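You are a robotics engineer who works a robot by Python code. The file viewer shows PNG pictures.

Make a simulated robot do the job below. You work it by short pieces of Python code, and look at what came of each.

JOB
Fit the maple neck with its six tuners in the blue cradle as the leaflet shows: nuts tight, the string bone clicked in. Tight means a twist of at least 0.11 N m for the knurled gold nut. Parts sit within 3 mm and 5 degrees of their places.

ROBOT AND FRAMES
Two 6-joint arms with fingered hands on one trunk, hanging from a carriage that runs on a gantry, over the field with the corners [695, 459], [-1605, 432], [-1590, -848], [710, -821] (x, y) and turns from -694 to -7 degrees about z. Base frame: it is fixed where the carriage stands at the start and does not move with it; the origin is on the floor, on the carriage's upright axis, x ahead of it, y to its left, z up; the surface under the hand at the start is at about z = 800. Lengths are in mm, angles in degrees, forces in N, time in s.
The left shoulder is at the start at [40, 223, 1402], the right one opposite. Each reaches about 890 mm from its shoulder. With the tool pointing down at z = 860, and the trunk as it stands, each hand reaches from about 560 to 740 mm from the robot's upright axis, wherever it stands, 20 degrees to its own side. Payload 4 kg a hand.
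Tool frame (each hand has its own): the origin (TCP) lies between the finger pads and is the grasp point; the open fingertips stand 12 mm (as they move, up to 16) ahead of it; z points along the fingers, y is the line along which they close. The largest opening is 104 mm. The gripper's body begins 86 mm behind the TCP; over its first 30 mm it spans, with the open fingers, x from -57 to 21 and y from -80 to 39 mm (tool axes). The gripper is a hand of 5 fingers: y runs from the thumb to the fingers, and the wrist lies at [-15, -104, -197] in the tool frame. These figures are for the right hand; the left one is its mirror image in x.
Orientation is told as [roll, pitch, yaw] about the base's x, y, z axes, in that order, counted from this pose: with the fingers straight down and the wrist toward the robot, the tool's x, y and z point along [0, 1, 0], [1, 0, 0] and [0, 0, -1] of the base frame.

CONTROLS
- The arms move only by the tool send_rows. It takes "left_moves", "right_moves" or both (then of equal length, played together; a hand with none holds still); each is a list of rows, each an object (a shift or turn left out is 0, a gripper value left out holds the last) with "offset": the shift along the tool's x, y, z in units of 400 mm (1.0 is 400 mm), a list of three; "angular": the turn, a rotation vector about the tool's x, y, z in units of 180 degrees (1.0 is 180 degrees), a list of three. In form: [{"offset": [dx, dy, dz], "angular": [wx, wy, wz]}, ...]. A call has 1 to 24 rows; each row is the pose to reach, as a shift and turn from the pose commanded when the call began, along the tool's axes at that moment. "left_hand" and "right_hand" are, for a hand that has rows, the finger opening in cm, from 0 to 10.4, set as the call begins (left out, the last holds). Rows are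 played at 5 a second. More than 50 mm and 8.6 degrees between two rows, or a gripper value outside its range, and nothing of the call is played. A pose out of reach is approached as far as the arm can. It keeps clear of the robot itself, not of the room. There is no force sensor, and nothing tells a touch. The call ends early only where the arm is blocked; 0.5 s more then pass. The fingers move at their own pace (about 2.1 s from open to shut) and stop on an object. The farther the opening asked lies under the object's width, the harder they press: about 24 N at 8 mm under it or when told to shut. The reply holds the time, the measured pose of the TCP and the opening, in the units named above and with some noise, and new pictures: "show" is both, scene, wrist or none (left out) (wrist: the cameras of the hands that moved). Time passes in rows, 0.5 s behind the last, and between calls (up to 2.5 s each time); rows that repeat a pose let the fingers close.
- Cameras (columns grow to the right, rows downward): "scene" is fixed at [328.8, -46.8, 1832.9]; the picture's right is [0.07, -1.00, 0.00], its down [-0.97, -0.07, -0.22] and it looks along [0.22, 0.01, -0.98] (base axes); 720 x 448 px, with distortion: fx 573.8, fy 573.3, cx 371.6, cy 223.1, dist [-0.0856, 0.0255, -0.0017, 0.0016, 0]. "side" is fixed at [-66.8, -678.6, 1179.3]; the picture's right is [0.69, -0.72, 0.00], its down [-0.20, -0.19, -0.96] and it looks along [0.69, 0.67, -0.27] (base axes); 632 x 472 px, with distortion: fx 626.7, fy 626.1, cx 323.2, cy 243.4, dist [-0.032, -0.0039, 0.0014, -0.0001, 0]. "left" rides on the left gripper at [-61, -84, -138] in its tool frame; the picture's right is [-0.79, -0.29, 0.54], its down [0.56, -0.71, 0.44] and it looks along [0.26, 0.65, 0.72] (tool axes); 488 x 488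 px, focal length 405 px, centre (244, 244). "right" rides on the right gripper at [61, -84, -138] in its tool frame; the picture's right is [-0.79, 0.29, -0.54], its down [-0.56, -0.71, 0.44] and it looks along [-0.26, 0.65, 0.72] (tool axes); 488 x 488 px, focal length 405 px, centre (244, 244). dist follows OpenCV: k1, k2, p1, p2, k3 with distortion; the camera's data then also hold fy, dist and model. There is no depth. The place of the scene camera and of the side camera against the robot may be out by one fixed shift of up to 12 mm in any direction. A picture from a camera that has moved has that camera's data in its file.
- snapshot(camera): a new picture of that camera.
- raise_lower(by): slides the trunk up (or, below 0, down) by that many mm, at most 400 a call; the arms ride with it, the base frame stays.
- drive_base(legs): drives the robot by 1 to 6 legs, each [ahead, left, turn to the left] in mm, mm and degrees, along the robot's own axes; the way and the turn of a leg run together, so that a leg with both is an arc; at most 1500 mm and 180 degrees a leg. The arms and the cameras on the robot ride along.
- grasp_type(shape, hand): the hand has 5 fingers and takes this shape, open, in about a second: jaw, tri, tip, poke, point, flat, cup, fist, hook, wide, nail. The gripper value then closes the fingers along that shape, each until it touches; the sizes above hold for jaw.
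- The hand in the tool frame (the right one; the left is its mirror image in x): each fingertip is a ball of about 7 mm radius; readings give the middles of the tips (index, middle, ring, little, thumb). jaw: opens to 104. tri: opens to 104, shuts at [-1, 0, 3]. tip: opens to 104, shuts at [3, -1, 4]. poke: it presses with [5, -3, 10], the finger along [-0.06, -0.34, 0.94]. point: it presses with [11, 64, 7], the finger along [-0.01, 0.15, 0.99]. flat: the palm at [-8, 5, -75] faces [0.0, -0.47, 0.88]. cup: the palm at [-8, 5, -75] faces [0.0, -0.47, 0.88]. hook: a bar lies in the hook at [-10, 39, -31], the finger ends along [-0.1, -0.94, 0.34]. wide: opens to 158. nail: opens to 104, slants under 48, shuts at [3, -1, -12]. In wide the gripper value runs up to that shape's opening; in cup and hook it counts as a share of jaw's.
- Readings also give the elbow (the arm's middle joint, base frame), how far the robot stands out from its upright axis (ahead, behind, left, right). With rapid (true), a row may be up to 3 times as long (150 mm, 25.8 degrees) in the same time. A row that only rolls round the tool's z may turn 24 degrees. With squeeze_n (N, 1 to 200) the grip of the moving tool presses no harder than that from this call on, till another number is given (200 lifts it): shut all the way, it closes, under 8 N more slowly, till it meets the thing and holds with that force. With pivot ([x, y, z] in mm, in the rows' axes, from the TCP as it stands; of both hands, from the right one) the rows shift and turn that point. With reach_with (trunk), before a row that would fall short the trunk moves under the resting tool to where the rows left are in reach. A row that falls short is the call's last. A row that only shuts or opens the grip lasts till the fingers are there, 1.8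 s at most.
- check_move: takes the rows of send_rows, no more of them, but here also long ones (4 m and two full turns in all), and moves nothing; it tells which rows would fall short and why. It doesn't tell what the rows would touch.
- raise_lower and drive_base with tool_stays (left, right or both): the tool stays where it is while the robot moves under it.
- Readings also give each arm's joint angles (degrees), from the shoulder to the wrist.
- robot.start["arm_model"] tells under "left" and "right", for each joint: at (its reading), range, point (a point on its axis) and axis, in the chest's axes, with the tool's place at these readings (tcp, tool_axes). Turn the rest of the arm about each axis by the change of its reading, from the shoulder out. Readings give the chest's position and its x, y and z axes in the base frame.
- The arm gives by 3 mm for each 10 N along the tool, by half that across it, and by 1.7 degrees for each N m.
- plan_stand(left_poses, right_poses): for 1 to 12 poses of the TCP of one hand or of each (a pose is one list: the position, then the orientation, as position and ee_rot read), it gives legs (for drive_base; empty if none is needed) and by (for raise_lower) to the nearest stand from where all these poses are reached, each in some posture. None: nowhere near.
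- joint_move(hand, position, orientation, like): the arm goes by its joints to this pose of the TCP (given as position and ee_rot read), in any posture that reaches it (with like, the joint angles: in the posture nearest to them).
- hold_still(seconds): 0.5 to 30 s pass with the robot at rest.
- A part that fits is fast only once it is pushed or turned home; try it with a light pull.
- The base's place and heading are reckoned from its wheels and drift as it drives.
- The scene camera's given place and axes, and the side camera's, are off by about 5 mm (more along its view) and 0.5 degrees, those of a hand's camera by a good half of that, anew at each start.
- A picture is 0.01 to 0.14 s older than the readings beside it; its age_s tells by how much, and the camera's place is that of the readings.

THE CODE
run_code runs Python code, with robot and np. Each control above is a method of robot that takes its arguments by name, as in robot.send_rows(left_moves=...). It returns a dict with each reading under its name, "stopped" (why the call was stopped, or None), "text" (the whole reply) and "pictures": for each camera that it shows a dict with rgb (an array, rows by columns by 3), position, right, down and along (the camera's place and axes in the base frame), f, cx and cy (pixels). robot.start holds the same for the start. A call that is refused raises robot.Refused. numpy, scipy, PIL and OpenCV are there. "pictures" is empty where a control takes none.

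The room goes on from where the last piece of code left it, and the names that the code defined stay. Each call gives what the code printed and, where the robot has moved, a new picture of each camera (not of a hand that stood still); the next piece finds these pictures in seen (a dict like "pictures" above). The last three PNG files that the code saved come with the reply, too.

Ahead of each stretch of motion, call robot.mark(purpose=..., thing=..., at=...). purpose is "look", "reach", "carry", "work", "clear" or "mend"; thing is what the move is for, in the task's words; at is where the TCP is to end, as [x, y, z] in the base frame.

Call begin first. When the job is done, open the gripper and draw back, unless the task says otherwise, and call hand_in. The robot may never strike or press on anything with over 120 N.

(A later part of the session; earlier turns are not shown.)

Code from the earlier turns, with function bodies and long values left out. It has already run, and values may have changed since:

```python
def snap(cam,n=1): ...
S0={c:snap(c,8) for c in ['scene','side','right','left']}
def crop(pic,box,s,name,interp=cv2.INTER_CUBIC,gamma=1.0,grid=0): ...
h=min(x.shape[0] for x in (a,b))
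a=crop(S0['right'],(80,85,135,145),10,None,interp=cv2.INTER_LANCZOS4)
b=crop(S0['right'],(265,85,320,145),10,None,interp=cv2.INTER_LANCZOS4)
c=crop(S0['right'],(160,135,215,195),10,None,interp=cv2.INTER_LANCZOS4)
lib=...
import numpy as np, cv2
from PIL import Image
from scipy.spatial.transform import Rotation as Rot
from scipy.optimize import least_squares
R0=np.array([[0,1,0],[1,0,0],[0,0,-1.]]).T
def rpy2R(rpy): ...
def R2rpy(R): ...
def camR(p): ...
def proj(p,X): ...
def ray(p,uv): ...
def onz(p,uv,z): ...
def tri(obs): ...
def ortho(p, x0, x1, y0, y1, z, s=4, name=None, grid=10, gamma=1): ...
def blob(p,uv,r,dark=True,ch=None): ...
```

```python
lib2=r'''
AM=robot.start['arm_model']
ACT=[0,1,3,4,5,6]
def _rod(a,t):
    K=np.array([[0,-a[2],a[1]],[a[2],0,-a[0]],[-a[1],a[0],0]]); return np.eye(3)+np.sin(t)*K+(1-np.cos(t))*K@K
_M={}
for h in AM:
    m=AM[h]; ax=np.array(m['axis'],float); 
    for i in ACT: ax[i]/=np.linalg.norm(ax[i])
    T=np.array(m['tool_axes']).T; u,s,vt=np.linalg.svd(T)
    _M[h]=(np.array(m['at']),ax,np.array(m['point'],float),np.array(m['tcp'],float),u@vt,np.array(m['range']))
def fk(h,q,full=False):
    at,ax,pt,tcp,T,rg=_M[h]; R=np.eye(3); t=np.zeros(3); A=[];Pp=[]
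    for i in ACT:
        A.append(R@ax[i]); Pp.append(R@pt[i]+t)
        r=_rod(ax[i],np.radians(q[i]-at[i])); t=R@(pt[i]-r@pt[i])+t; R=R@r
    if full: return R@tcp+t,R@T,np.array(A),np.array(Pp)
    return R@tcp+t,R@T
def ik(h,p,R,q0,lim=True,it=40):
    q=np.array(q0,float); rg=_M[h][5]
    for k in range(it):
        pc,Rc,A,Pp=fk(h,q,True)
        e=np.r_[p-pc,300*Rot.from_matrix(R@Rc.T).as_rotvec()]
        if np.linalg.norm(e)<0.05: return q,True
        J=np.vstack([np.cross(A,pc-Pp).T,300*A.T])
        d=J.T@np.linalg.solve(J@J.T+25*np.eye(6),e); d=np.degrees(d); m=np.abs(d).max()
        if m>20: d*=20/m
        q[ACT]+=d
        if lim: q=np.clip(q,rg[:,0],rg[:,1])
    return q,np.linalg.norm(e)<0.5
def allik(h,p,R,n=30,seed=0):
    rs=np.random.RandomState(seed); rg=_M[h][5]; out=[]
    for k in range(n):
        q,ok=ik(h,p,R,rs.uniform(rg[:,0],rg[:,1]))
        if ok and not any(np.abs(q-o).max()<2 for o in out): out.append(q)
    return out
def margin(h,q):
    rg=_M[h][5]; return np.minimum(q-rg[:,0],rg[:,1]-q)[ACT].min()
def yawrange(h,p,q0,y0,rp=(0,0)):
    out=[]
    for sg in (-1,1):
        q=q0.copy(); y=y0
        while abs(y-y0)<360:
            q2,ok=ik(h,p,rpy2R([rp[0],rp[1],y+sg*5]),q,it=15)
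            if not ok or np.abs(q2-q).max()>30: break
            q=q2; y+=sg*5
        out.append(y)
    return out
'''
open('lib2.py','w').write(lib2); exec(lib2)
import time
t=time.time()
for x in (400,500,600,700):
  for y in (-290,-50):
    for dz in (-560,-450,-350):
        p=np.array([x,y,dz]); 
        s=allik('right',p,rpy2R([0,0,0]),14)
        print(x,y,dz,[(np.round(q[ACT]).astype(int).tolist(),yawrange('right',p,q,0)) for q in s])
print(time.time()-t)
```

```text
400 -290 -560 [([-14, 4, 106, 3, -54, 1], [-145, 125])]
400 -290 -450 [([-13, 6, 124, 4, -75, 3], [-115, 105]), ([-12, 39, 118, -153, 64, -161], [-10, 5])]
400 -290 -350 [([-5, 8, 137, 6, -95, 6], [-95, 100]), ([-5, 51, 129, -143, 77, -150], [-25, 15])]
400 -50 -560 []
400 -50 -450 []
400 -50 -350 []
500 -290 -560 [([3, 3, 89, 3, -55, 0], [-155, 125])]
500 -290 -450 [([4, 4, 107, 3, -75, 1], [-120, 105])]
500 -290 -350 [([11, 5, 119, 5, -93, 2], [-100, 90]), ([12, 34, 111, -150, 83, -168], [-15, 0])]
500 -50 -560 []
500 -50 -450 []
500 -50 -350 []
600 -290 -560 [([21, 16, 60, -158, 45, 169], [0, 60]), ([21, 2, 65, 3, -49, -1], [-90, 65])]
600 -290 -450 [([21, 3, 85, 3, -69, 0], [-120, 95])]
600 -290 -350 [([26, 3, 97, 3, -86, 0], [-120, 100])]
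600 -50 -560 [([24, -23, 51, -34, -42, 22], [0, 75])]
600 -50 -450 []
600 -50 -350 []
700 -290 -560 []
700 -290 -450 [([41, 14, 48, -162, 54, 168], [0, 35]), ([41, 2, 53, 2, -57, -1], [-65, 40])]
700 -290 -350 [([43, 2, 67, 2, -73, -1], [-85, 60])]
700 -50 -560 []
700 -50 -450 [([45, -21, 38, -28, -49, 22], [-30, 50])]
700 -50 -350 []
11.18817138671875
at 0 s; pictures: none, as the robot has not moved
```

```python
for i in range(4):
    r=robot.snapshot(camera='right'); p=r['pictures']['right']; print(list(r.keys()),p['position'],p['along'],r.get('right_position'))
t=time.time()
qn=np.array([0,5,0,100,3,-55,0.])
for dz in (-570,-500):
  print('dz',dz)
  for x in (250,350,450,550):
    line=[]
    for y in (-650,-550,-450,-350,-250,-150,-50,50):
        p=np.array([x,y,dz]); best=None
        for y0 in (0,45,90,-45):
            q,ok=ik('right',p,rpy2R([0,0,y0]),qn)
            if ok and abs(q[4])<120: best=yawrange('right',p,q,y0); break
        line.append(str(best).ljust(12))
    print(x,' '.join(line))
print(time.time()-t)
```

```text
['stopped', 'text', 'taken', 'pictures'] [ 387.5 -217.4 1229.2] [ 0.65 -0.26 -0.72] None
['stopped', 'text', 'taken', 'pictures'] [ 387.5 -217.4 1229.2] [ 0.65 -0.26 -0.72] None
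['stopped', 'text', 'taken', 'pictures'] [ 387.5 -217.4 1229.2] [ 0.65 -0.26 -0.72] None
['stopped', 'text', 'taken', 'pictures'] [ 387.5 -217.4 1229.2] [ 0.65 -0.26 -0.72] None
dz -570
250 [-200, 60]   [-180, 160]  [-145, 145]  [-140, 135]  [-75, 125]   [20, 120]    None         None        
350 [-150, 35]   [-195, 105]  [-155, 140]  [-145, 130]  [-145, 125]  [10, 125]    [70, 140]    None        
450 [-110, 10]   [-140, 50]   [-165, 100]  [-175, 165]  [-165, 175]  [-15, 180]   [45, 170]    None        
550 None         [-85, 10]    [-105, 45]   [-110, 75]   [-110, 95]   [-95, 100]   [15, 100]    None        
dz -500
250 [25, 140]    [50, 145]    [55, 145]    [-125, 130]  [-30, 115]   [35, 100]    None         None        
350 [-180, 60]   [-140, 120]  [-125, 120]  [-120, 120]  [-55, 110]   [25, 100]    None         None        
450 [-130, 30]   [-165, 80]   [-145, 120]  [-130, 115]  [-130, 110]  [5, 110]     [60, 125]    None        
550 [-80, -5]    [-110, 35]   [-130, 70]   [-140, 100]  [-140, 120]  [-35, 130]   [35, 120]    [90, 110]   
8.274012088775635
at 0 s; pictures: none, as the robot has not moved
```

```python
# landmarks: rough 3D from scene picture, then blobs in every view
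dots_sc=[(236,133),(250,133.5),(266,134.3),(294.2,130.3),(293.4,140.5),(327,137),(352.7,138),(381.6,139.4),(414,140.8)]
holes_sc=[(492,134.8),(514.5,136),(536.3,137),(492,159),(514.7,160.2),(537,161.2)]
pock_sc=[(493,195.3),(516,196.3),(538.6,197.5),(493,220.7),(516,221.8),(539,223)]
LM={}
for i,uv in enumerate(dots_sc): LM['d%d'%i]=onz(S0['scene'],uv,836)[0]
for i,uv in enumerate(holes_sc): LM['h%d'%i]=onz(S0['scene'],uv,824)[0]
for i,uv in enumerate(pock_sc): LM['p%d'%i]=onz(S0['scene'],uv,820)[0]
for k,v in LM.items(): print(k,v,[np.round(proj(S0[c],v)[0],1).tolist() for c in ('side','right','left')])
crop(S0['side'],(185,235,400,315),7,'a.png',grid=10)
crop(S0['side'],(385,280,575,395),7,'b.png',grid=10)
crop(S0['right'],(0,70,150,220),6,'c.png',grid=10)
```

```text
d0 [702.92 231.02 836.  ] [[261.9, 247.9], [-275.9, -84.5], [308.5, 277.6]]
d1 [703.55 204.7  836.  ] [[271.0, 250.4], [-243.6, -63.0], [325.9, 265.7]]
d2 [703.84 174.68 836.  ] [[281.6, 253.5], [-208.7, -39.4], [346.4, 252.1]]
d3 [715.  123.1 836. ] [[304.6, 257.7], [-142.1, -4.3], [378.6, 221.7]]
d4 [694.94 122.57 836.  ] [[297.1, 260.1], [-160.3, 2.5], [387.7, 232.9]]
d5 [705.77  61.19 836.  ] [[325.1, 265.8], [-88.0, 41.6], [429.4, 196.3]]
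d6 [706.93  13.71 836.  ] [[345.3, 271.5], [-42.4, 71.9], [466.8, 170.8]]
d7 [707.75 -39.6  836.  ] [[369.1, 278.3], [5.4, 104.0], [511.3, 140.9]]
d8 [709.07 -99.27 836.  ] [[397.9, 286.3], [55.6, 137.5], [564.0, 105.2]]
h0 [ 735.8 -245.2  824. ] [[485.8, 312.2], [168.5, 202.8], [681.5, 9.9]]
h1 [ 736.47 -287.61  824.  ] [[511.7, 319.6], [195.6, 221.3], [725.2, -19.9]]
h2 [ 737.49 -328.83  824.  ] [[538.6, 327.1], [220.9, 238.3], [769.3, -50.3]]
h3 [ 688.03 -246.1   824.  ] [[469.5, 321.3], [153.0, 228.4], [732.0, 25.5]]
h4 [ 688.68 -288.44  824.  ] [[495.9, 329.2], [182.1, 247.4], [780.5, -6.2]]
h5 [ 689.7  -330.18  824.  ] [[523.7, 337.5], [209.5, 265.0], [830.5, -39.2]]
p0 [ 619.5  -250.14  820.  ] [[445.4, 338.8], [128.1, 273.9], [821.8, 54.4]]
p1 [ 620.5  -292.59  820.  ] [[472.8, 347.8], [160.5, 293.2], [878.8, 19.3]]
p2 [ 621.08 -334.45  820.  ] [[501.5, 357.3], [190.8, 311.6], [939.0, -17.2]]
p3 [ 571.68 -251.17  820.  ] [[425.8, 350.0], [107.2, 309.0], [898.3, 78.0]]
p4 [ 572.44 -293.2   820.  ] [[453.4, 359.7], [142.0, 328.8], [963.3, 40.6]]
p5 [ 573.01 -335.39  820.  ] [[482.9, 370.1], [175.1, 347.7], [1033.4, 0.6]]
at 0 s; pictures: a.png, b.png, c.png
```

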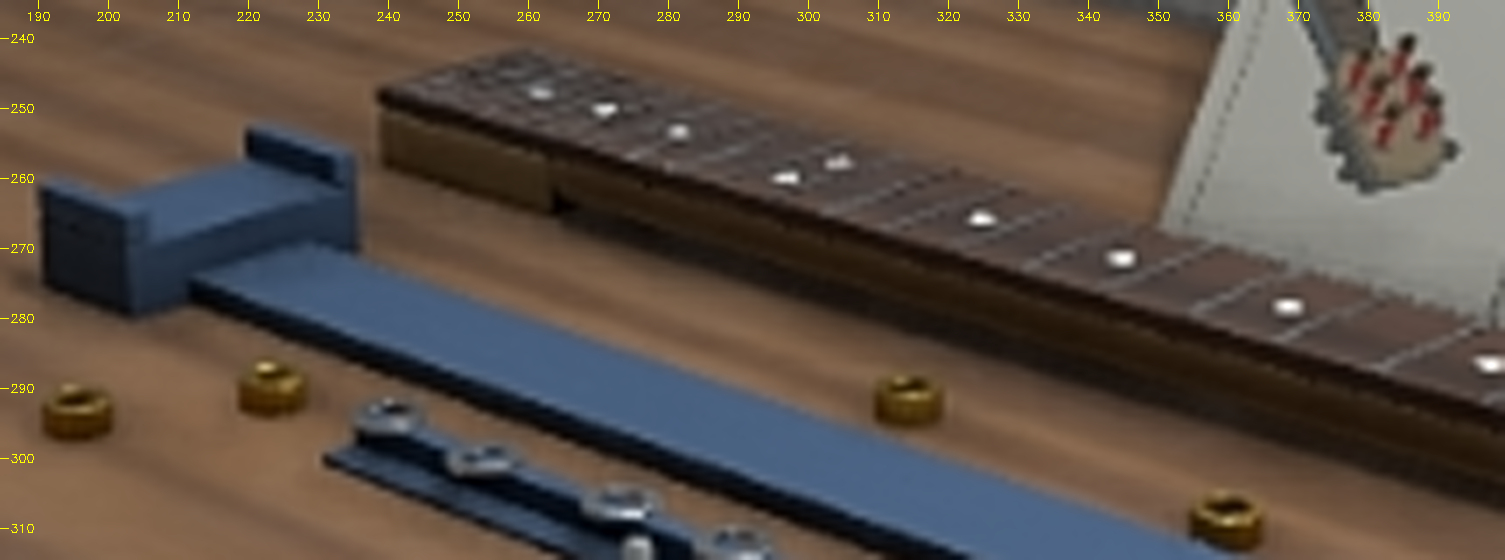

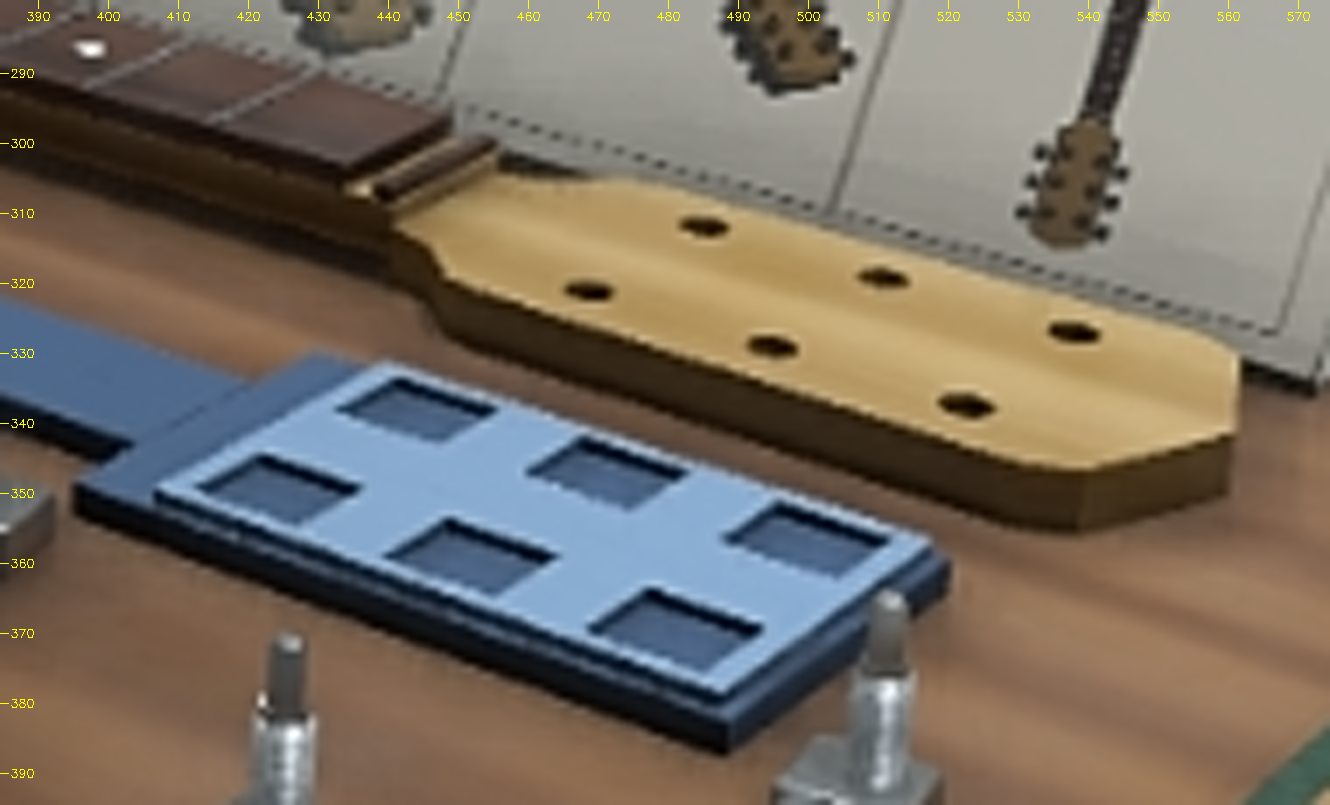

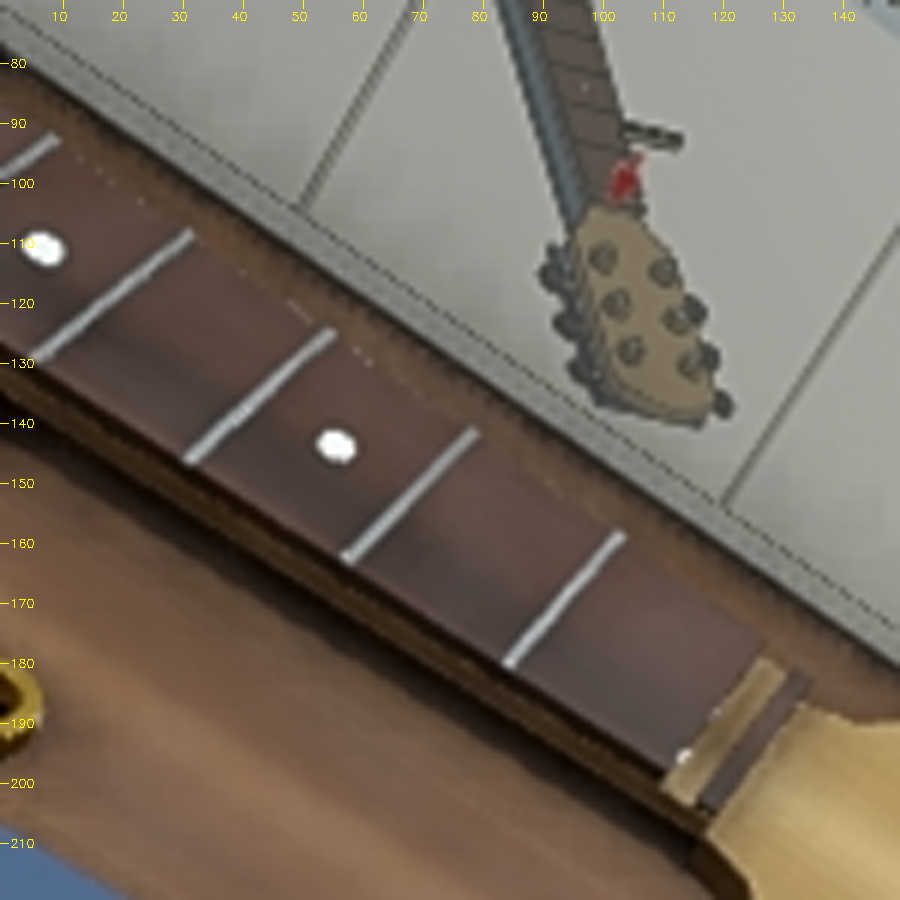

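```python
lib3=r'''
from scipy.ndimage import map_coordinates, gaussian_filter1d
def gray(p,ch=None):
    g=np.asarray(p['rgb'],np.float32)
    return g.mean(2) if ch is None else g@np.array(ch,np.float32)
def edges(g,uv,n,R=3,pol=0,mins=4):
    # search along n (outward); pol=+1: brighter outward
    s=np.arange(-R-1,R+1.01,0.25)
    pts=uv[:,None,:]+s[None,:,None]*n[:,None,:]
    pr=map_coordinates(g,[pts[...,1],pts[...,0]],order=1,mode='nearest')
    d=gaussian_filter1d(pr,2.2,axis=1,order=1)*4
    d=np.abs(d) if pol==0 else d*pol
    k=d[:,4:-4].argmax(1)+4; i=np.arange(len(k))
    a,b,c=d[i,k-1],d[i,k],d[i,k+1]; den=a-2*b+c
    off=s[k]+0.25*np.clip(np.where(np.abs(den)>1e-9,0.5*(a-c)/np.where(den==0,1,den),0),-1,1)
    ok=(b>mins)&(k>4)&(k<len(s)-5)&(uv[:,0]>2)&(uv[:,0]<g.shape[1]-3)&(uv[:,1]>2)&(uv[:,1]<g.shape[0]-3)
    return off,ok,b
def circ(c,r,n=32,a0=0,a1=360):
    a=np.radians(np.linspace(a0,a1,n,endpoint=False)); 
    return np.asarray(c,float)+r*np.stack([np.cos(a),np.sin(a),0*a],1),np.stack([np.cos(a),np.sin(a),0*a],1)
def Rz(a):
    a=np.radians(a); return np.array([[np.cos(a),-np.sin(a),0],[np.sin(a),np.cos(a),0],[0,0,1]])
def seg(a,b,n,out,m=0.12):
    t=np.linspace(m,1-m,n)[:,None]; return np.asarray(a,float)*(1-t)+np.asarray(b,float)*t,np.tile(np.asarray(out,float),(n,1))
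def sq(c,w,yaw,n=8,w2=None):
    w2=w if w2 is None else w2
    Xs=[];Ns=[]
    for (a,b,o) in [((w,-w2),(w,w2),(1,0)),((w,w2),(-w,w2),(0,1)),((-w,w2),(-w,-w2),(-1,0)),((-w,-w2),(w,-w2),(0,-1))]:
        X,N=seg([a[0]/2,a[1]/2,0],[b[0]/2,b[1]/2,0],n,[o[0],o[1],0],0.18); Xs.append(X);Ns.append(N)
    R=Rz(yaw); return np.vstack(Xs)@R.T+c,np.vstack(Ns)@R.T
def normals2d(p,X,N,T=None):
    if T is None: T=np.cross([0,0,1.],N)
    uv=proj(p,X); t=proj(p,X+0.1*T)-uv; t/=np.linalg.norm(t,axis=1,keepdims=True)
    n=np.stack([t[:,1],-t[:,0]],1); o=proj(p,X+0.1*N)-uv
    n*=np.sign((n*o).sum(1))[:,None]
    return uv,n
def fitshape(p,X,N,c,pol,R=3,sh=(0,0),ch=None,mins=6):
    # fit 2D shift + size change (mm) of a closed flat outline; gives pixel of its centre
    g=gray(p,ch); sh=np.array(sh,float); dr=0
    for it,RR in enumerate((R,min(R,2.5),1.5)):
        uv,n=normals2d(p,X+dr*N,N); k=((proj(p,X+(dr+0.1)*N)-uv)*n).sum(1)*10
        off,ok,b=edges(g,uv+sh,n,RR,pol,mins)
        if ok.sum()<0.45*len(X): return None
        A=np.c_[n,k][ok]; y=off[ok]; w=np.ones(len(y))
        for j in range(8):
            x=np.linalg.lstsq(A*w[:,None],y*w,rcond=None)[0]; r=y-A@x; w=1/np.sqrt(1+(r/0.3)**2)
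        sh+=x[:2]; dr+=x[2]
    good=(np.abs(r)<0.6).sum()/len(X)
    return proj(p,c)[0]+sh,dr,good
'''
open('lib3.py','w').write(lib3); exec(lib3)
OBS=[]  # (view, landmark, uv, sigma)
VIEWS={}
for c in S0: VIEWS['0'+c]=dict(S0[c],cam=c,stand=0)
shf={'scene':(0,0),'side':(-1,0),'right':(-1.5,4.5),'left':(5,3)}
for c in S0:
    p=S0[c]
    for k,v in LM.items():
        uv=proj(p,v)[0]+shf[c]
        if not(4<uv[0]<p['rgb'].shape[1]-4 and 4<uv[1]<p['rgb'].shape[0]-4): continue
        if k[0]=='d':
            if c=='right': uv+=[1.5,2]
            o=blob(p,uv,3 if c in('scene','side') else 5,dark=False); OBS.append(('0'+c,k,o,0.25)); print(c,k,o,o-uv)
        else:
            X,N=circ(v,5.4) if k[0]=='h' else sq(v,24,1.2)
            f=fitshape(p,X,N,v,1,3,shf[c])
            print(c,k,f)
            if f and f[2]>0.7: OBS.append(('0'+c,k,f[0],0.15))
```

```text
scene d0 [236.06 133.05] [0.06 0.05]
scene d1 [250.11 133.61] [0.11 0.11]
scene d2 [266.07 134.26] [ 0.07 -0.04]
scene d3 [294.11 130.34] [-0.09  0.04]
scene d4 [293.32 140.67] [-0.08  0.17]
scene d5 [327.05 136.99] [ 0.05 -0.01]
scene d6 [352.73 138.09] [0.03 0.09]
scene d7 [381.67 139.4 ] [0.07 0.  ]
scene d8 [413.98 140.98] [-0.02  0.18]
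scene h0 (array([492.15, 134.96]), np.float64(-0.37962604517044307), np.float64(1.0))
scene h1 (array([514.47, 136.08]), np.float64(-0.2906092500934723), np.float64(1.0))
scene h2 (array([536.54, 137.23]), np.float64(-0.42323536539023593), np.float64(1.0))
scene h3 (array([492.15, 159.2 ]), np.float64(-0.2583305749475848), np.float64(1.0))
scene h4 (array([514.73, 160.37]), np.float64(-0.2618880300254834), np.float64(1.0))
scene h5 (array([537.01, 161.46]), np.float64(-0.20559494760036826), np.float64(1.0))
scene p0 (array([493.06, 195.42]), np.float64(-0.20384242309900236), np.float64(1.0))
scene p1 (array([515.9 , 196.52]), np.float64(-0.1453907616896554), np.float64(1.0))
scene p2 (array([538.8 , 197.87]), np.float64(-0.02229633457833521), np.float64(0.90625))
scene p3 (array([492.99, 220.75]), np.float64(-0.1377669720606403), np.float64(1.0))
scene p4 (array([516.02, 221.86]), np.float64(-0.04978857684803309), np.float64(0.96875))
scene p5 (array([538.96, 223.06]), np.float64(-0.09043716091014964), np.float64(1.0))
side d0 [261.77 247.74] [ 0.88 -0.14]
side d1 [270.99 250.14] [ 0.99 -0.29]
side d2 [281.48 253.4 ] [ 0.93 -0.07]
side d3 [304.42 257.77] [0.79 0.05]
side d4 [296.9  259.99] [ 0.84 -0.08]
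side d5 [324.83 265.79] [ 0.68 -0.05]
side d6 [344.89 271.44] [ 0.61 -0.04]
side d7 [368.69 278.32] [0.58 0.06]
side d8 [397.56 286.45] [0.71 0.12]
side h0 (array([485.08, 311.88]), np.float64(-0.0864172862076025), np.float64(1.0))
side h1 (array([510.74, 319.29]), np.float64(-0.27743415211225875), np.float64(1.0))
side h2 (array([537.95, 327.06]), np.float64(-0.2829884804027157), np.float64(1.0))
side h3 (array([468.67, 321.15]), np.float64(-0.4440553268604256), np.float64(1.0))
side h4 (array([494.87, 329.07]), np.float64(-0.2911966828554458), np.float64(1.0))
side h5 (array([522.56, 337.46]), np.float64(-0.0958080865789211), np.float64(1.0))
side p0 (array([444.01, 338.14]), np.float64(-0.3563567459717523), np.float64(1.0))
side p1 (array([471.02, 347.06]), np.float64(-0.3335383372840855), np.float64(1.0))
side p2 (array([499.66, 356.63]), np.float64(-0.32210785800189695), np.float64(1.0))
side p3 (array([424.39, 349.25]), np.float64(-0.46133404144408807), np.float64(1.0))
side p4 (array([451.81, 358.95]), np.float64(-0.403100204216174), np.float64(1.0))
side p5 (array([481.04, 369.35]), np.float64(-0.3672357604764742), np.float64(1.0))
right d8 [ 55.66 143.81] [ 0.05 -0.15]
right h0 (array([166.92, 207.65]), np.float64(-0.5479654634773977), np.float64(1.0))
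right h1 (array([193.15, 225.49]), np.float64(-0.5928901539393888), np.float64(1.0))
right h2 (array([218.54, 242.73]), np.float64(-0.6630909309925417), np.float64(1.0))
right h3 (array([151.38, 232.97]), np.float64(-0.48603958272737424), np.float64(1.0))
right h4 (array([179.65, 251.4 ]), np.float64(-0.4992124804907991), np.float64(1.0))
right h5 (array([206.77, 269.04]), np.float64(-0.5817286254900942), np.float64(1.0))
right p0 (array([126.44, 277.57]), np.float64(-0.39705600626560417), np.float64(1.0))
right p1 (array([157.79, 296.62]), np.float64(-0.4226993094877897), np.float64(1.0))
right p2 (array([187.75, 314.76]), np.float64(-0.41762402818293376), np.float64(1.0))
right p3 (array([105.4, 312.2]), np.float64(-0.42869039365574596), np.float64(1.0))
right p4 (array([139.51, 331.77]), np.float64(-0.45695847745396234), np.float64(1.0))
right p5 (array([171.95, 350.24]), np.float64(-0.36705344135722834), np.float64(1.0))
left d0 [313.51 280.29] [ 0.04 -0.29]
left d1 [331.21 268.54] [ 0.34 -0.19]
left d2 [351.47 255.05] [ 0.05 -0.04]
left d3 [383.8  225.24] [0.22 0.5 ]
left d4 [392.68 236.31] [-0.    0.44]
left d5 [434.29 200.06] [-0.1   0.78]
left d6 [471.68 175.18] [-0.12  1.38]
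at 0 s; pictures: none, as the robot has not moved
```

```python
lib4=r'''
PAR={}; PRI={}
def addp(k,v,s,mean=None):
    PAR[k]=np.array(v,float); PRI[k]=(np.array(v if mean is None else mean,float),np.array(s,float)*np.ones(len(v)))
def corr(v,P=None,name=None):
    P=PAR if P is None else P
    c=v['cam']; R=camR(v); t=np.array(v['position'],float); d=P['cam_'+c]
    t=t+R@d[:3]; R=R@Rot.from_rotvec(np.radians(d[3:])).as_matrix()
    if c in('scene','side'): t=t+P['shift']
    else:
        if name and 'n_'+name in P:
            e=P['n_'+name]; t=t+e[:3]; R=Rot.from_rotvec(np.radians(e[3:])).as_matrix()@R
        s='stand%d'%v['stand']
        if s in P:
            e=P[s]; Q=Rz(e[2]); o=np.array([550,-200,0.]); t=Q@(t-o)+o+[e[0],e[1],0]; R=Q@R
    q=dict(v); q.update(position=t,right=R[:,0],down=R[:,1],along=R[:,2]); return q
def grid6(x,y,yaw,z,sx,sy):
    return np.array([[a*sx/2,b*sy,0] for a in(1,-1) for b in(1,0,-1)])@Rz(yaw).T+[x,y,z]
def lmk(k,P=None):
    P=PAR if P is None else P
    if k[0]=='p': return grid6(*P['cr'],*P['sp'])[int(k[1])]
    if k[0]=='h': return grid6(*P['nk'],*P['sp'])[int(k[1])]
    if k[0]=='d':
        i=int(k[1]); n=P['nk']; return Rz(n[2])@[{3:1,4:-1}.get(i,0)*P['dz'][1],P['dy'][i],0]+[n[0],n[1],n[3]+P['dz'][0]]
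    return P[k]
def solve(keys=None,verbose=True):
    keys=list(PAR) if keys is None else keys
    def un(x):
        P=dict(PAR); i=0
        for k in keys: P[k]=x[i:i+len(PAR[k])]; i+=len(PAR[k])
        return P
    by={}
    for o in OBS: by.setdefault(o[0],[]).append(o)
    def res(x,det=False):
        P=un(x); r=[]; L={k:lmk(k,P) for k in set(o[1] for o in OBS)}
        for vn,os in by.items():
            e=proj(corr(VIEWS[vn],P,vn),[L[o[1]] for o in os])-[o[2] for o in os]
            if det: print(vn,len(os),'rms px',np.sqrt((e**2).mean()).round(2),'max',os[np.abs(e).max(1).argmax()][1],np.abs(e).max().round(2))
            e=(e/np.array([o[3] for o in os])[:,None]).ravel()
            r.append(np.sign(e)*np.sqrt(2*9*(np.sqrt(1+e*e/9)-1)))
        for k in keys: r.append((P[k]-PRI[k][0])/PRI[k][1])
        return np.concatenate(r)
    s=least_squares(res,np.concatenate([PAR[k] for k in keys]),method='lm',diff_step=None,x_scale=1.0,max_nfev=6000)
    PAR.update(un(s.x)); C=np.sqrt(np.diag(np.linalg.inv(s.jac.T@s.jac))); SD=un(C)
    if verbose:
        res(s.x,True)
        for k in keys:
            if not k.startswith('n_'): print(k,PAR[k],'+-',SD[k])
'''
open('lib4.py','w').write(lib4); exec(lib4)
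for c in('scene','side'): addp('cam_'+c,[0]*6,[3,3,5,.35,.35,.35])
for c in('right','left'): addp('cam_'+c,[0]*6,[1.8,1.8,2.8,.2,.2,.2]); addp('n_0'+c,[0]*6,[.4,.4,.4,.08,.08,.08])
addp('shift',[0,0,0],6)
addp('cr',[594,-291,1.2,820],50); addp('nk',[710,-288,1.2,824],50); addp('sp',[48,42],5)
addp('dz',[12,10],5); addp('dy',[LM['d%d'%i][1]+288 for i in range(9)],20)
solve()
```

```text
0scene 21 rms px 0.07 max p2 0.23
0side 21 rms px 0.07 max d8 0.22
0right 13 rms px 0.04 max h0 0.1
0left 7 rms px 0.03 max d3 0.08
cam_scene [-0.33  1.28  3.12  0.06 -0.02  0.19] +- [2.63 2.65 3.47 0.2  0.16 0.13]
cam_side [ 1.01 -0.09 -0.05 -0.23  0.02  0.15] +- [2.44 2.66 3.71 0.1  0.13 0.1 ]
cam_right [ 0.47  0.41 -2.08 -0.04 -0.03 -0.06] +- [1.54 1.55 2.03 0.15 0.14 0.13]
cam_left [-0.56 -0.18  1.99  0.02 -0.08 -0.02] +- [1.61 1.57 2.05 0.17 0.18 0.13]
shift [-1.31 -1.83 -5.11] +- [3.43 3.3  3.07]
cr [ 594.37 -293.98    0.77  811.8 ] +- [2.19 1.95 0.15 2.95]
nk [ 711.13 -289.84    0.81  814.66] +- [2.56 2.02 0.13 2.99]
sp [47.8  41.98] +- [0.26 0.22]
dz [11.18  9.98] +- [0.38 0.19]
dy [520.07 493.33 463.41 411.49 411.41 349.65 302.11 248.6  188.72] +- [2.64 2.49 2.32 2.06 2.05 1.75 1.53 1.27 0.97]
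at 0 s; pictures: none, as the robot has not moved
```

```python
addp('sp',[48,42],0.02)
solve(verbose=False); print(PAR['cr'],PAR['nk'],PAR['dz'],PAR['dy'])
C={c:corr(VIEWS['0'+c],name='0'+c) for c in S0}
ortho(C['scene'],400,560,-200,0,813,7,'a.png')
ortho(C['right'],410,560,-400,-190,813,7,'b.png',gamma=1.3)
tips_side=[(275.5,311.7),(301.5,317),(339,321),(380.5,326.3),(425.7,370.5),(511.6,364.5)]
print(tri([(C['side'],(380.5,327)),(C['right'],(52.7,315.5))]))
print(tri([(C['side'],(425.7,371)),(C['right'],(128.7,438.3))]))
print(tri([(C['side'],(511.6,365)),(C['right'],(216.5,387.5))]))
crop(S0['side'],(395,360,465,430),14,'c.png',grid=5,gamma=0.8)
```

```text
[ 595.1  -294.16    0.77  811.4 ] [ 712.05 -290.03    0.81  814.36] [11.16 10.  ] [520.75 493.98 464.01 412.02 411.94 350.1  302.51 248.92 188.98]
(array([ 528.1, -211.4,  844.4]), [array([ 0., -0.]), array([-0.,  0.])])
(array([ 467.16, -325.02,  844.47]), [array([-0.1,  0. ]), array([ 0.1, -0. ])])
(array([ 546.56, -388.06,  844.61]), [array([ 0., -0.]), array([-0.,  0.])])
at 0 s; pictures: a.png, b.png, c.png
```

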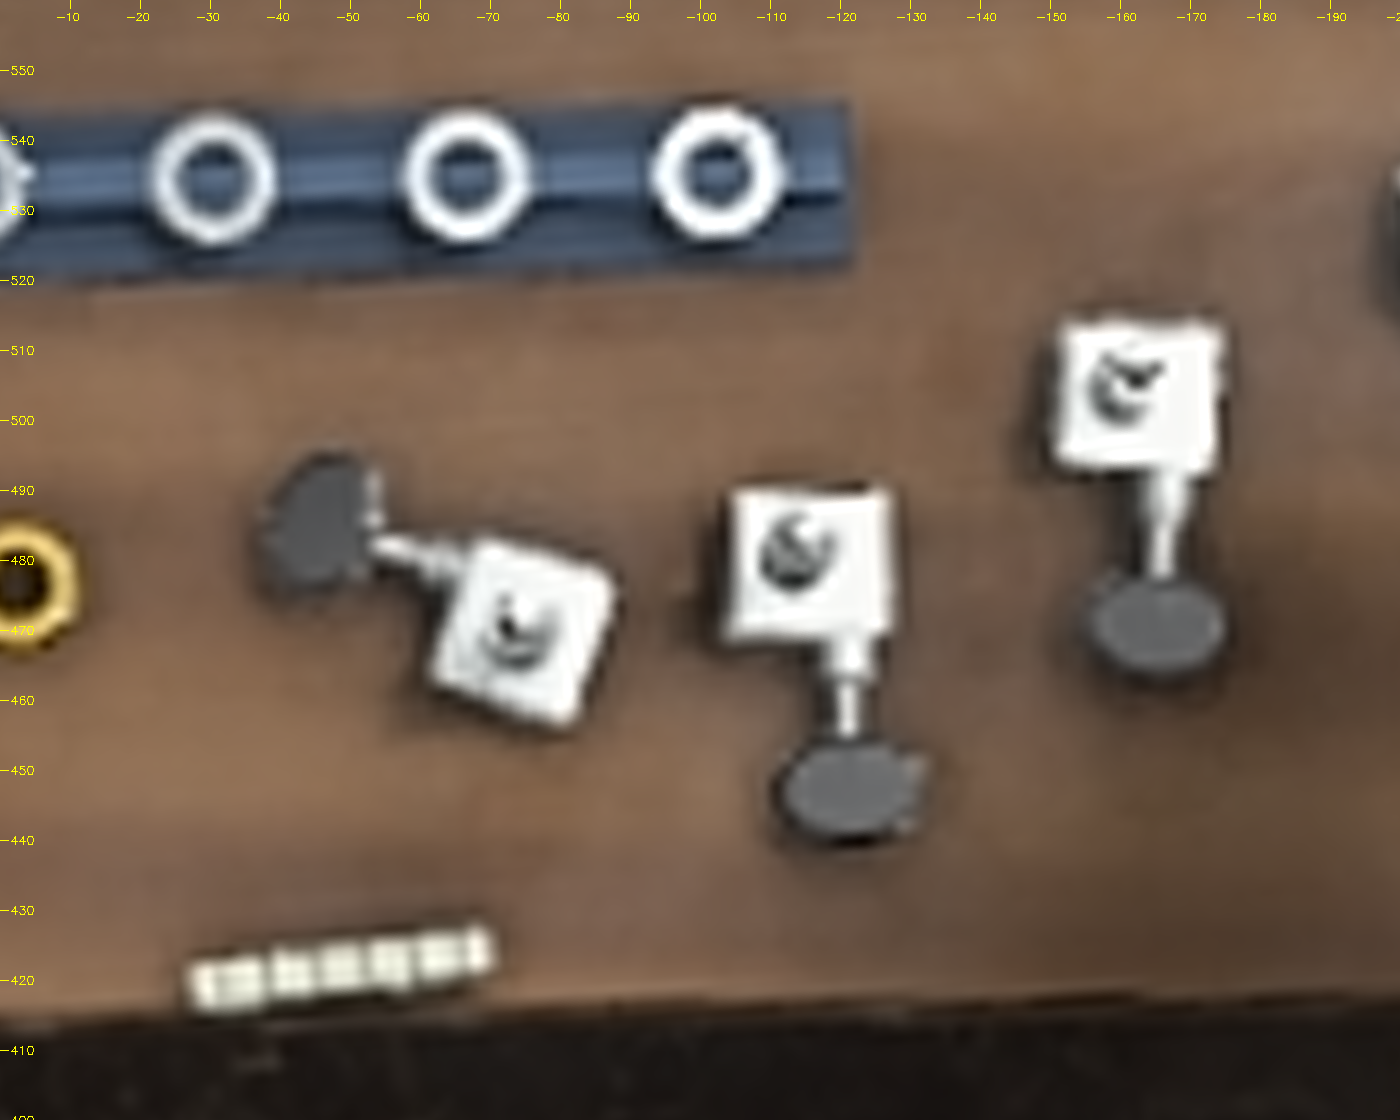

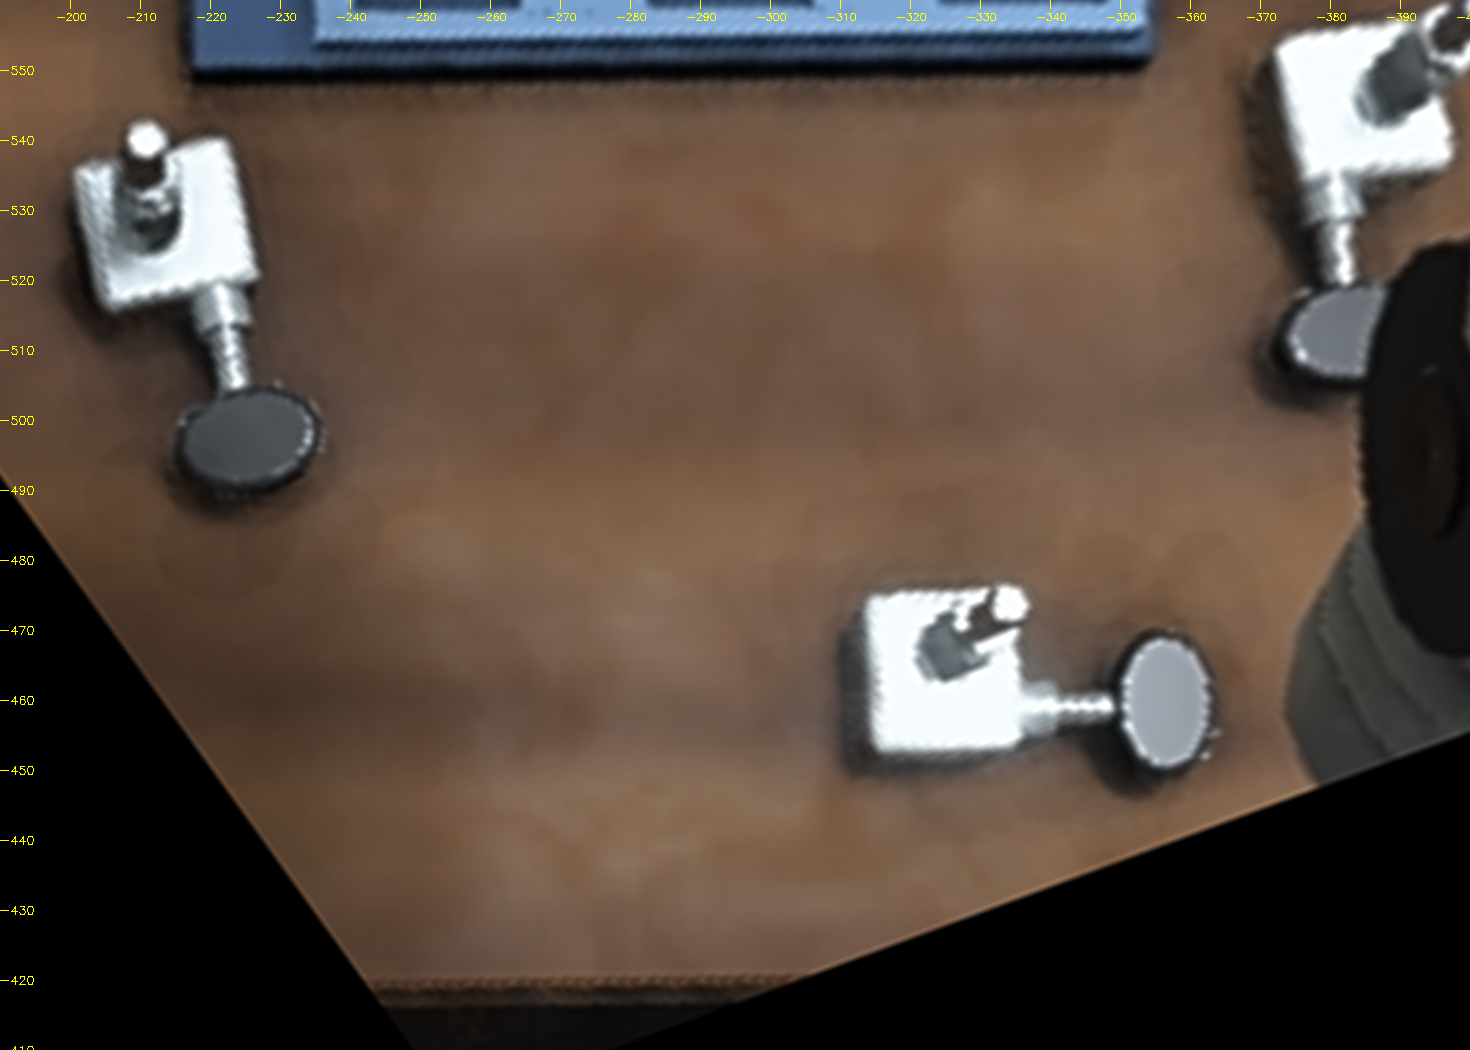

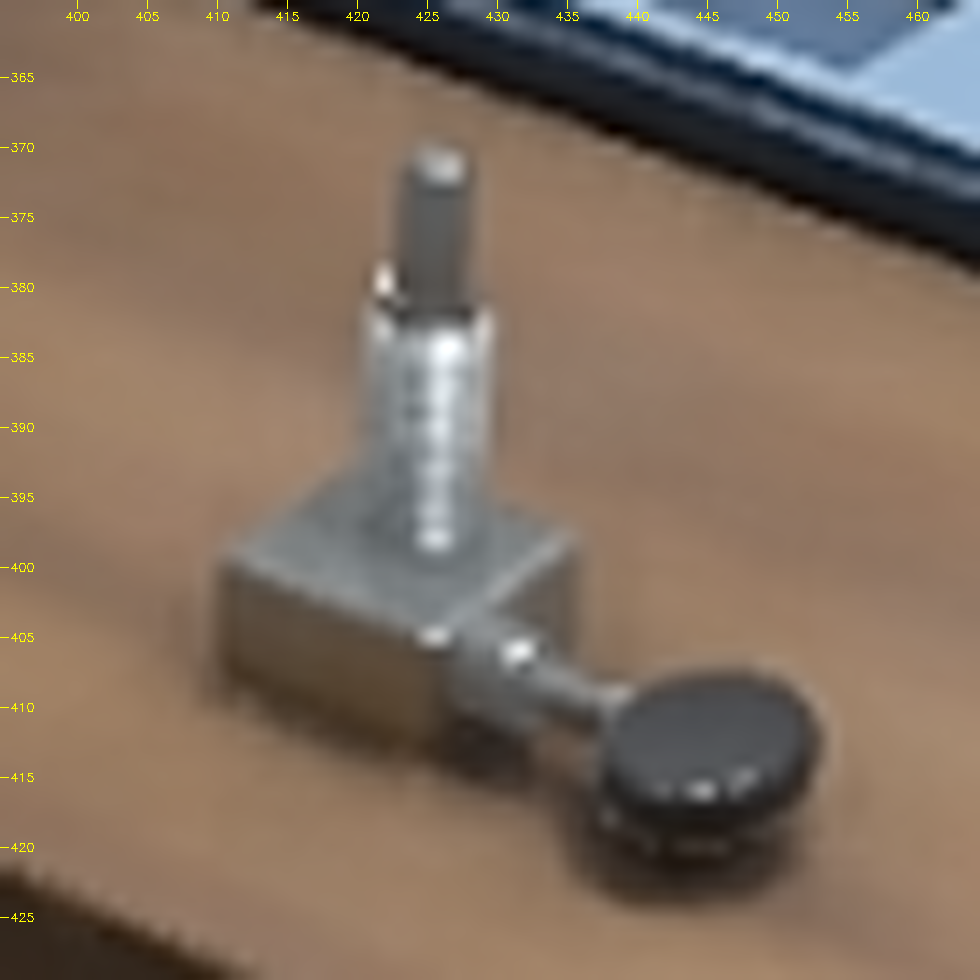

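```python
def fitflat(ps,model,x0,pol,Rs=(2.5,1.5,1.2),ch=None,mins=8,prior=None,sc=0.3,ret=False):
    # model(x)->(X,N); fit over several corrected views
    x=np.array(x0,float); x00=x.copy()
    for R in Rs:
        data=[]
        for p in ps:
            X,N=model(x); uv,n=normals2d(p,X,N); off,ok,b=edges(gray(p,ch),uv,n,R,pol,mins)
            data.append((p,uv+off[:,None]*n,n,ok))
        def res(x):
            X,N=model(x); r=[((proj(p,X)-o)*n).sum(1)[ok] for p,o,n,ok in data]
            r.append((x-x00)/(np.array(prior) if prior is not None else 50)*0.3)
            return np.concatenate(r)
        s=least_squares(res,x,loss='cauchy',f_scale=sc); x=s.x
    r=res(x)[:-len(x)]; q=(np.abs(r)<0.6).sum()/(len(X)*len(ps))
    return x,round(float(q),2)
# pocket size
for c in('right','scene','side'):
    def m(x):
        L=[sq(lmk('p%d'%i)+[x[2],x[3],0],x[0],PAR['cr'][2],8,x[1]) for i in range(6)]
        return np.vstack([l[0] for l in L]),np.vstack([l[1] for l in L])
    print(c,fitflat([C[c]],m,[23.5,23.5,0,0],1))
# tuners: x,y of body centre, direction of the button
T0={'T1':(469.5,-74.5,72),'T2':(479,-115.5,180),'T3':(503,-162.5,177),'T4':(528,-213.5,191),'T5':(464.5,-325,-88),'T6':(545,-385,190)}
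TP={}
for k,(x,y,a) in T0.items():
    for c in (['scene'] if k in('T1','T2','T3') else ['right','scene'] if k!='T6' else ['right']):
        f=fitflat([C[c]],lambda v:sq(np.array([v[0],v[1],811.4]),v[3],v[2],10,v[4]),[x,y,a,21,23],-1,mins=15)
        print(k,c,f); TP.setdefault(k,f[0])
# nuts, washers
NUT={};WAS={}
for i,uv in enumerate([(404,183),(346.3,176.3),(352,263.2),(277.8,225.2),(264.3,247.6),(215,245)]):
    c=onz(C['scene'],uv,808)[0]
    f=fitflat([C['scene']],lambda v:circ([v[0],v[1],808.4],v[2]),[c[0],c[1],8.5],-1,ch=(.6,.6,-.6)); NUT[i]=f[0]; print('nut',i,f,proj(C['side'],[f[0][0],f[0][1],808.4]))
for i,uv in enumerate([(409.6,234.4),(389.7,233.5),(369.8,232.5),(350,231.6),(326,231.6),(305.3,229.2)]):
    c=onz(C['scene'],uv,812)[0]
    f=fitflat([C['scene']],lambda v:circ([v[0],v[1],812],v[2]),[c[0],c[1],9],-1); WAS[i]=f[0]; print('washer',i,f,proj(C['side'],[f[0][0],f[0][1],812]))
crop(S0['side'],(220,280,345,355),11,'a.png',grid=5,gamma=0.7)
print('leaflet',onz(C['scene'],[(335.5,114.5),(554.5,125)],801),tri([(C['side'],(572.5,334)),(C['scene'],(554.5,125))]))
```

```text
right (array([22.95, 24.  ,  0.01,  0.01]), 1.0)
scene (array([23.22, 24.13,  0.  , -0.06]), 0.99)
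side (array([22.2 , 23.71, -0.04, -0.  ]), 1.0)
T1 scene (array([470.3 , -74.92,  70.38,  21.14,  22.03]), 1.0)
T2 scene (array([ 479.46, -116.18,  179.03,   20.26,   22.06]), 0.95)
T3 scene (array([ 503.72, -162.96,  178.09,   20.24,   21.97]), 0.97)
T4 right (array([ 528.77, -213.4 ,  192.61,   20.01,   23.04]), 0.85)
T4 scene (array([ 528.69, -213.65,  191.53,   20.91,   22.36]), 0.95)
T5 right (array([ 464.53, -325.41,  -87.99,   21.69,   22.8 ]), 0.93)
T5 scene (array([ 464.8 , -325.64,  -88.8 ,   20.98,   22.13]), 0.93)
T6 right (array([ 546.15, -385.56,  189.18,   21.54,   22.37]), 0.82)
nut 0 (array([632.05, -87.25,   8.67]), 1.0) [[359.81 306.89]]
nut 1 (array([638.78,  19.65,   8.55]), 1.0) [[314.29 289.57]]
nut 2 (array([477.2 ,  -2.41,   8.47]), 1.0) [[248.45 320.27]]
nut 3 (array([538.33, 137.33,   8.62]), 1.0) [[223.69 287.85]]
nut 4 (array([495.16, 157.66,   8.62]), 1.0) [[195.62 291.37]]
nut 5 (array([494.54, 248.45,   8.73]), 1.0) [[165.5  279.16]]
washer 0 (array([ 535.5 , -102.65,    9.13]), 1.0) [[324.27 325.32]]
washer 1 (array([535.01, -66.72,   9.02]), 1.0) [[306.51 318.71]]
washer 2 (array([534.52, -30.58,   8.96]), 1.0) [[289.54 312.4 ]]
washer 3 (array([533.9 ,   5.3 ,   9.03]), 0.97) [[273.45 306.45]]
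washer 4 (array([530.98,  48.35,   8.99]), 1.0) [[254.1  300.04]]
washer 5 (array([533.21,  85.92,   9.06]), 1.0) [[240.32 293.97]]
leaflet [[ 763.14   50.3   801.  ]
 [ 769.56 -370.21  801.  ]] (array([ 768.24, -369.44,  804.76]), [array([-0.3,  0.1]), array([ 0.2, -0.1])])
at 0 s; pictures: a.png
```

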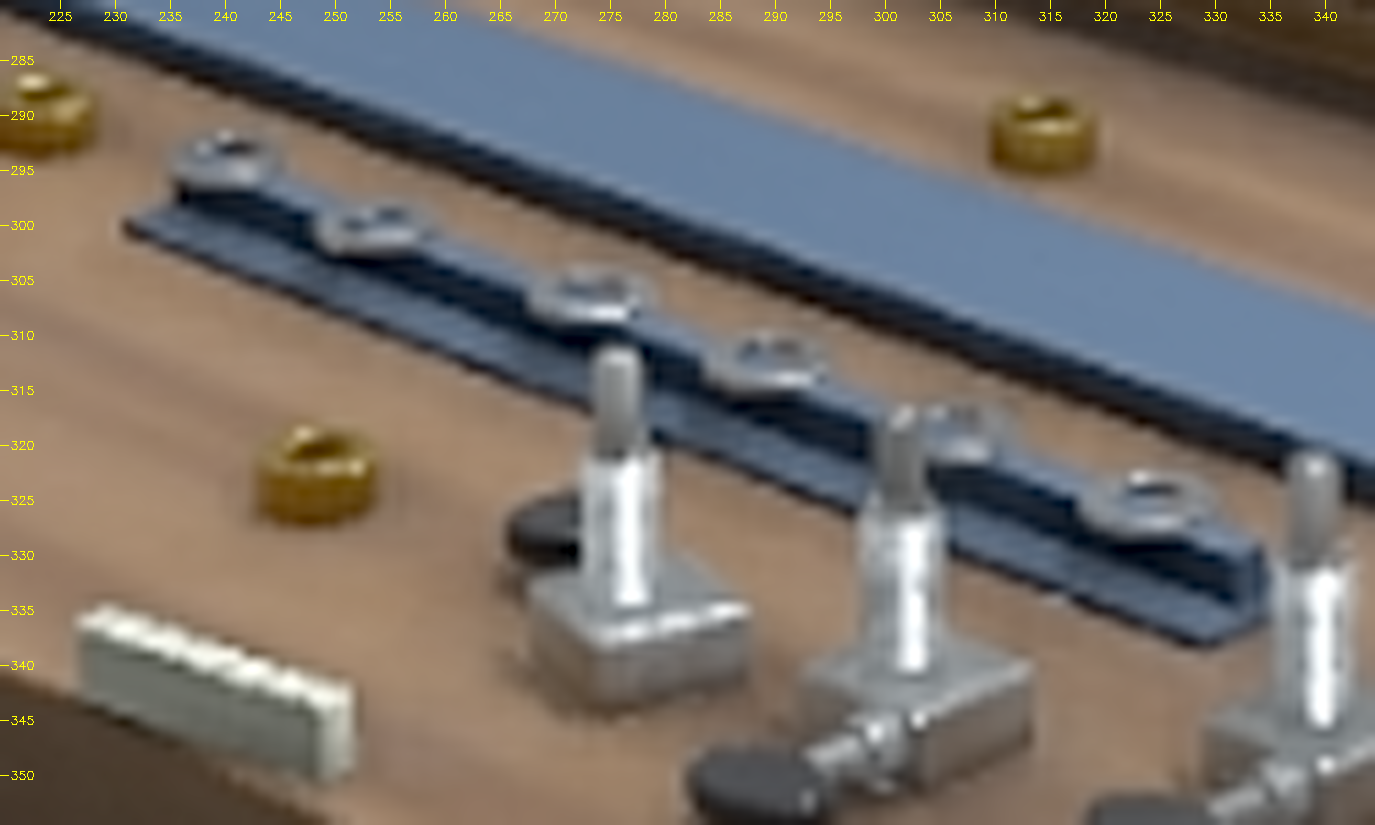

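```python
def tochest(st,p,yaw):
    bx,by,hd,cz=st; return Rz(-hd)@(np.array(p,float)-[bx,by,cz]),yaw-hd
def rng_at(st,p):
    pc,_=tochest(st,p,0)
    for y0 in (0,45,90,-45,120):
        q,ok=ik('right',pc,rpy2R([0,0,y0]),qn,it=25)
        if ok and abs(q[4])<120:
            r=yawrange('right',pc,q,y0); return [r[0]+st[2],r[1]+st[2]]
    return None
pts={'T1':(470,-76,825),'T5':(467,-325,825),'T6':(546,-388,825),'p2':(619,-336,838),'p3':(571,-252,838),'p2h':(619,-336,900),'neck':(708,-47,815),'neckh':(592,-47,890),'w5':(533,86,811),'n3':(538,137,805),'n4':(495,158,805),'n5':(494,248,805),'bone':(421,-49,806)}
t=time.time()
for st in [(170,250,0,1403),(200,320,0,1403),(220,330,-10,1403),(150,320,-15,1403),(230,280,-10,1440),(260,330,-20,1403)]:
    print(st,' '.join('%s%s'%(k,str(rng_at(st,p)).replace(' ','')) for k,p in pts.items()))
print(time.time()-t)
```

```text
(170, 250, 0, 1403) T1[-145,130] T5[-190,140] T6[-145,30] p2[-130,40] p3[-190,110] p2h[-150,60] neck[-110,85] neckh[-130,115] w5[-10,140] n3[20,180] n4[35,170] n5None bone[-150,135]
(200, 320, 0, 1403) T1[-145,140] T5[-190,55] T6[-130,5] p2[-125,15] p3[-175,75] p2h[-145,35] neck[-130,85] neckh[-130,115] w5[-155,130] n3[-30,135] n4[0,135] n5[55,145] bone[-150,145]
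(220, 330, -10, 1403) T1[-155,120] T5[-175,45] T6[-115,-5] p2[-110,5] p3[-160,60] p2h[-130,25] neck[-115,70] neckh[-140,105] w5[-40,125] n3[0,135] n4[15,130] n5None bone[-160,130]
(150, 320, -15, 1403) T1[-180,125] T5[-140,30] T6[-70,-35] p2None p3[-120,35] p2h[-90,0] neck[-65,30] neckh[-175,130] w5[-15,170] n3[15,175] n4[30,160] n5None bone[-175,120]
(230, 280, -10, 1440) T1[-170,130] T5[-185,60] T6[-125,10] p2[-120,20] p3[-170,75] p2h[-140,40] neck[-105,75] neckh[-150,110] w5[-10,170] n3[20,170] n4[30,150] n5None bone[-180,145]
(260, 330, -20, 1403) T1[-165,110] T5[-175,45] T6[-115,-5] p2[-110,5] p3[-160,60] p2h[-130,25] neck[-115,70] neckh[-150,95] w5[-10,120] n3[20,145] n4[30,130] n5None bone[-170,115]
8.67569899559021
at 0 s; pictures: none, as the robot has not moved
```

```python
LAST=None; STAND=0
def show(r,keys=('right_position','right_ee_rot','right_gripper_width','right_fingertips','right_joint angles','robot x, y, heading','chest position','clock')):
    global LAST
    LAST=r
    print('stopped:',r['stopped'],'|',' | '.join('%s %s'%(k.replace('right_',''),r.get(k)) for k in keys))
robot.mark(purpose='reach',thing='tuner',at=[528,-211,826])
r=robot.drive_base(legs=[[168,250,0]]); STAND=1
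print(r['text'])
r=robot.grasp_type(shape='tri',hand='right'); show(r)
```

```text
clock: 2.3
left_position: [677.2, 453.1, 1126.7]
left_ee_rot: [-0.3, 0.0, -0.2]
left_gripper_width: 103.6
left_shape: jaw
left_fingertips: [[-11.5, 58.2, 2.7], [10.1, 59.2, 4.2], [31.1, 59.2, 0.3], [55.0, 54.4, -18.2], [-0.5, -58.7, 2.3]]
left_joint angles: [23.1, 15.6, 0.0, 118.4, -163.9, 103.5, -172.5]
left_elbow: [360.6, 562.8, 1108.8]
right_position: [638.2, -30.4, 1092.6]
right_ee_rot: [0.1, 0.0, 0.1]
right_gripper_width: 103.6
right_shape: jaw
right_fingertips: [[11.1, 58.3, 3.1], [-10.5, 58.9, 4.3], [-31.5, 59.8, -0.4], [-55.3, 55.5, -18.7], [-0.3, -59.4, 2.2]]
right_joint angles: [-50.4, 139.8, 0.0, 127.3, 2.9, -35.3, 137.4]
right_elbow: [429.8, -198.2, 1545.4]
trunk travel left (down, up): [-575.0, 225.0]
robot x, y, heading: [165.6, 249.0, 0.1]
stands out: [589.0, 94.0, 377.0, 524.0]
chest position: [164.6, 247.4, 1401.0]
chest axes: [[1.0, 0.0042, 0.0001], [-0.0042, 1.0, 0.0001], [-0.0001, -0.0001, 1.0]]
stopped: None | position [638.3, -30.3, 1092.6] | ee_rot [0.1, 0.0, 0.1] | gripper_width 104.0 | fingertips [[11.1, 58.3, 3.1], [-10.5, 58.9, 4.3], [-25.6, -6.9, -50.8], [-41.8, -11.3, -55.9], [-0.3, -59.4, 2.2]] | joint angles [-50.4, 139.8, 0.0, 127.3, 3.0, -35.4, 137.4] | robot x, y, heading [165.9, 249.4, 0.1] | chest position [164.8, 247.7, 1401.0] | clock 3.2
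at 3 s; pictures: scene, right, left, side
```

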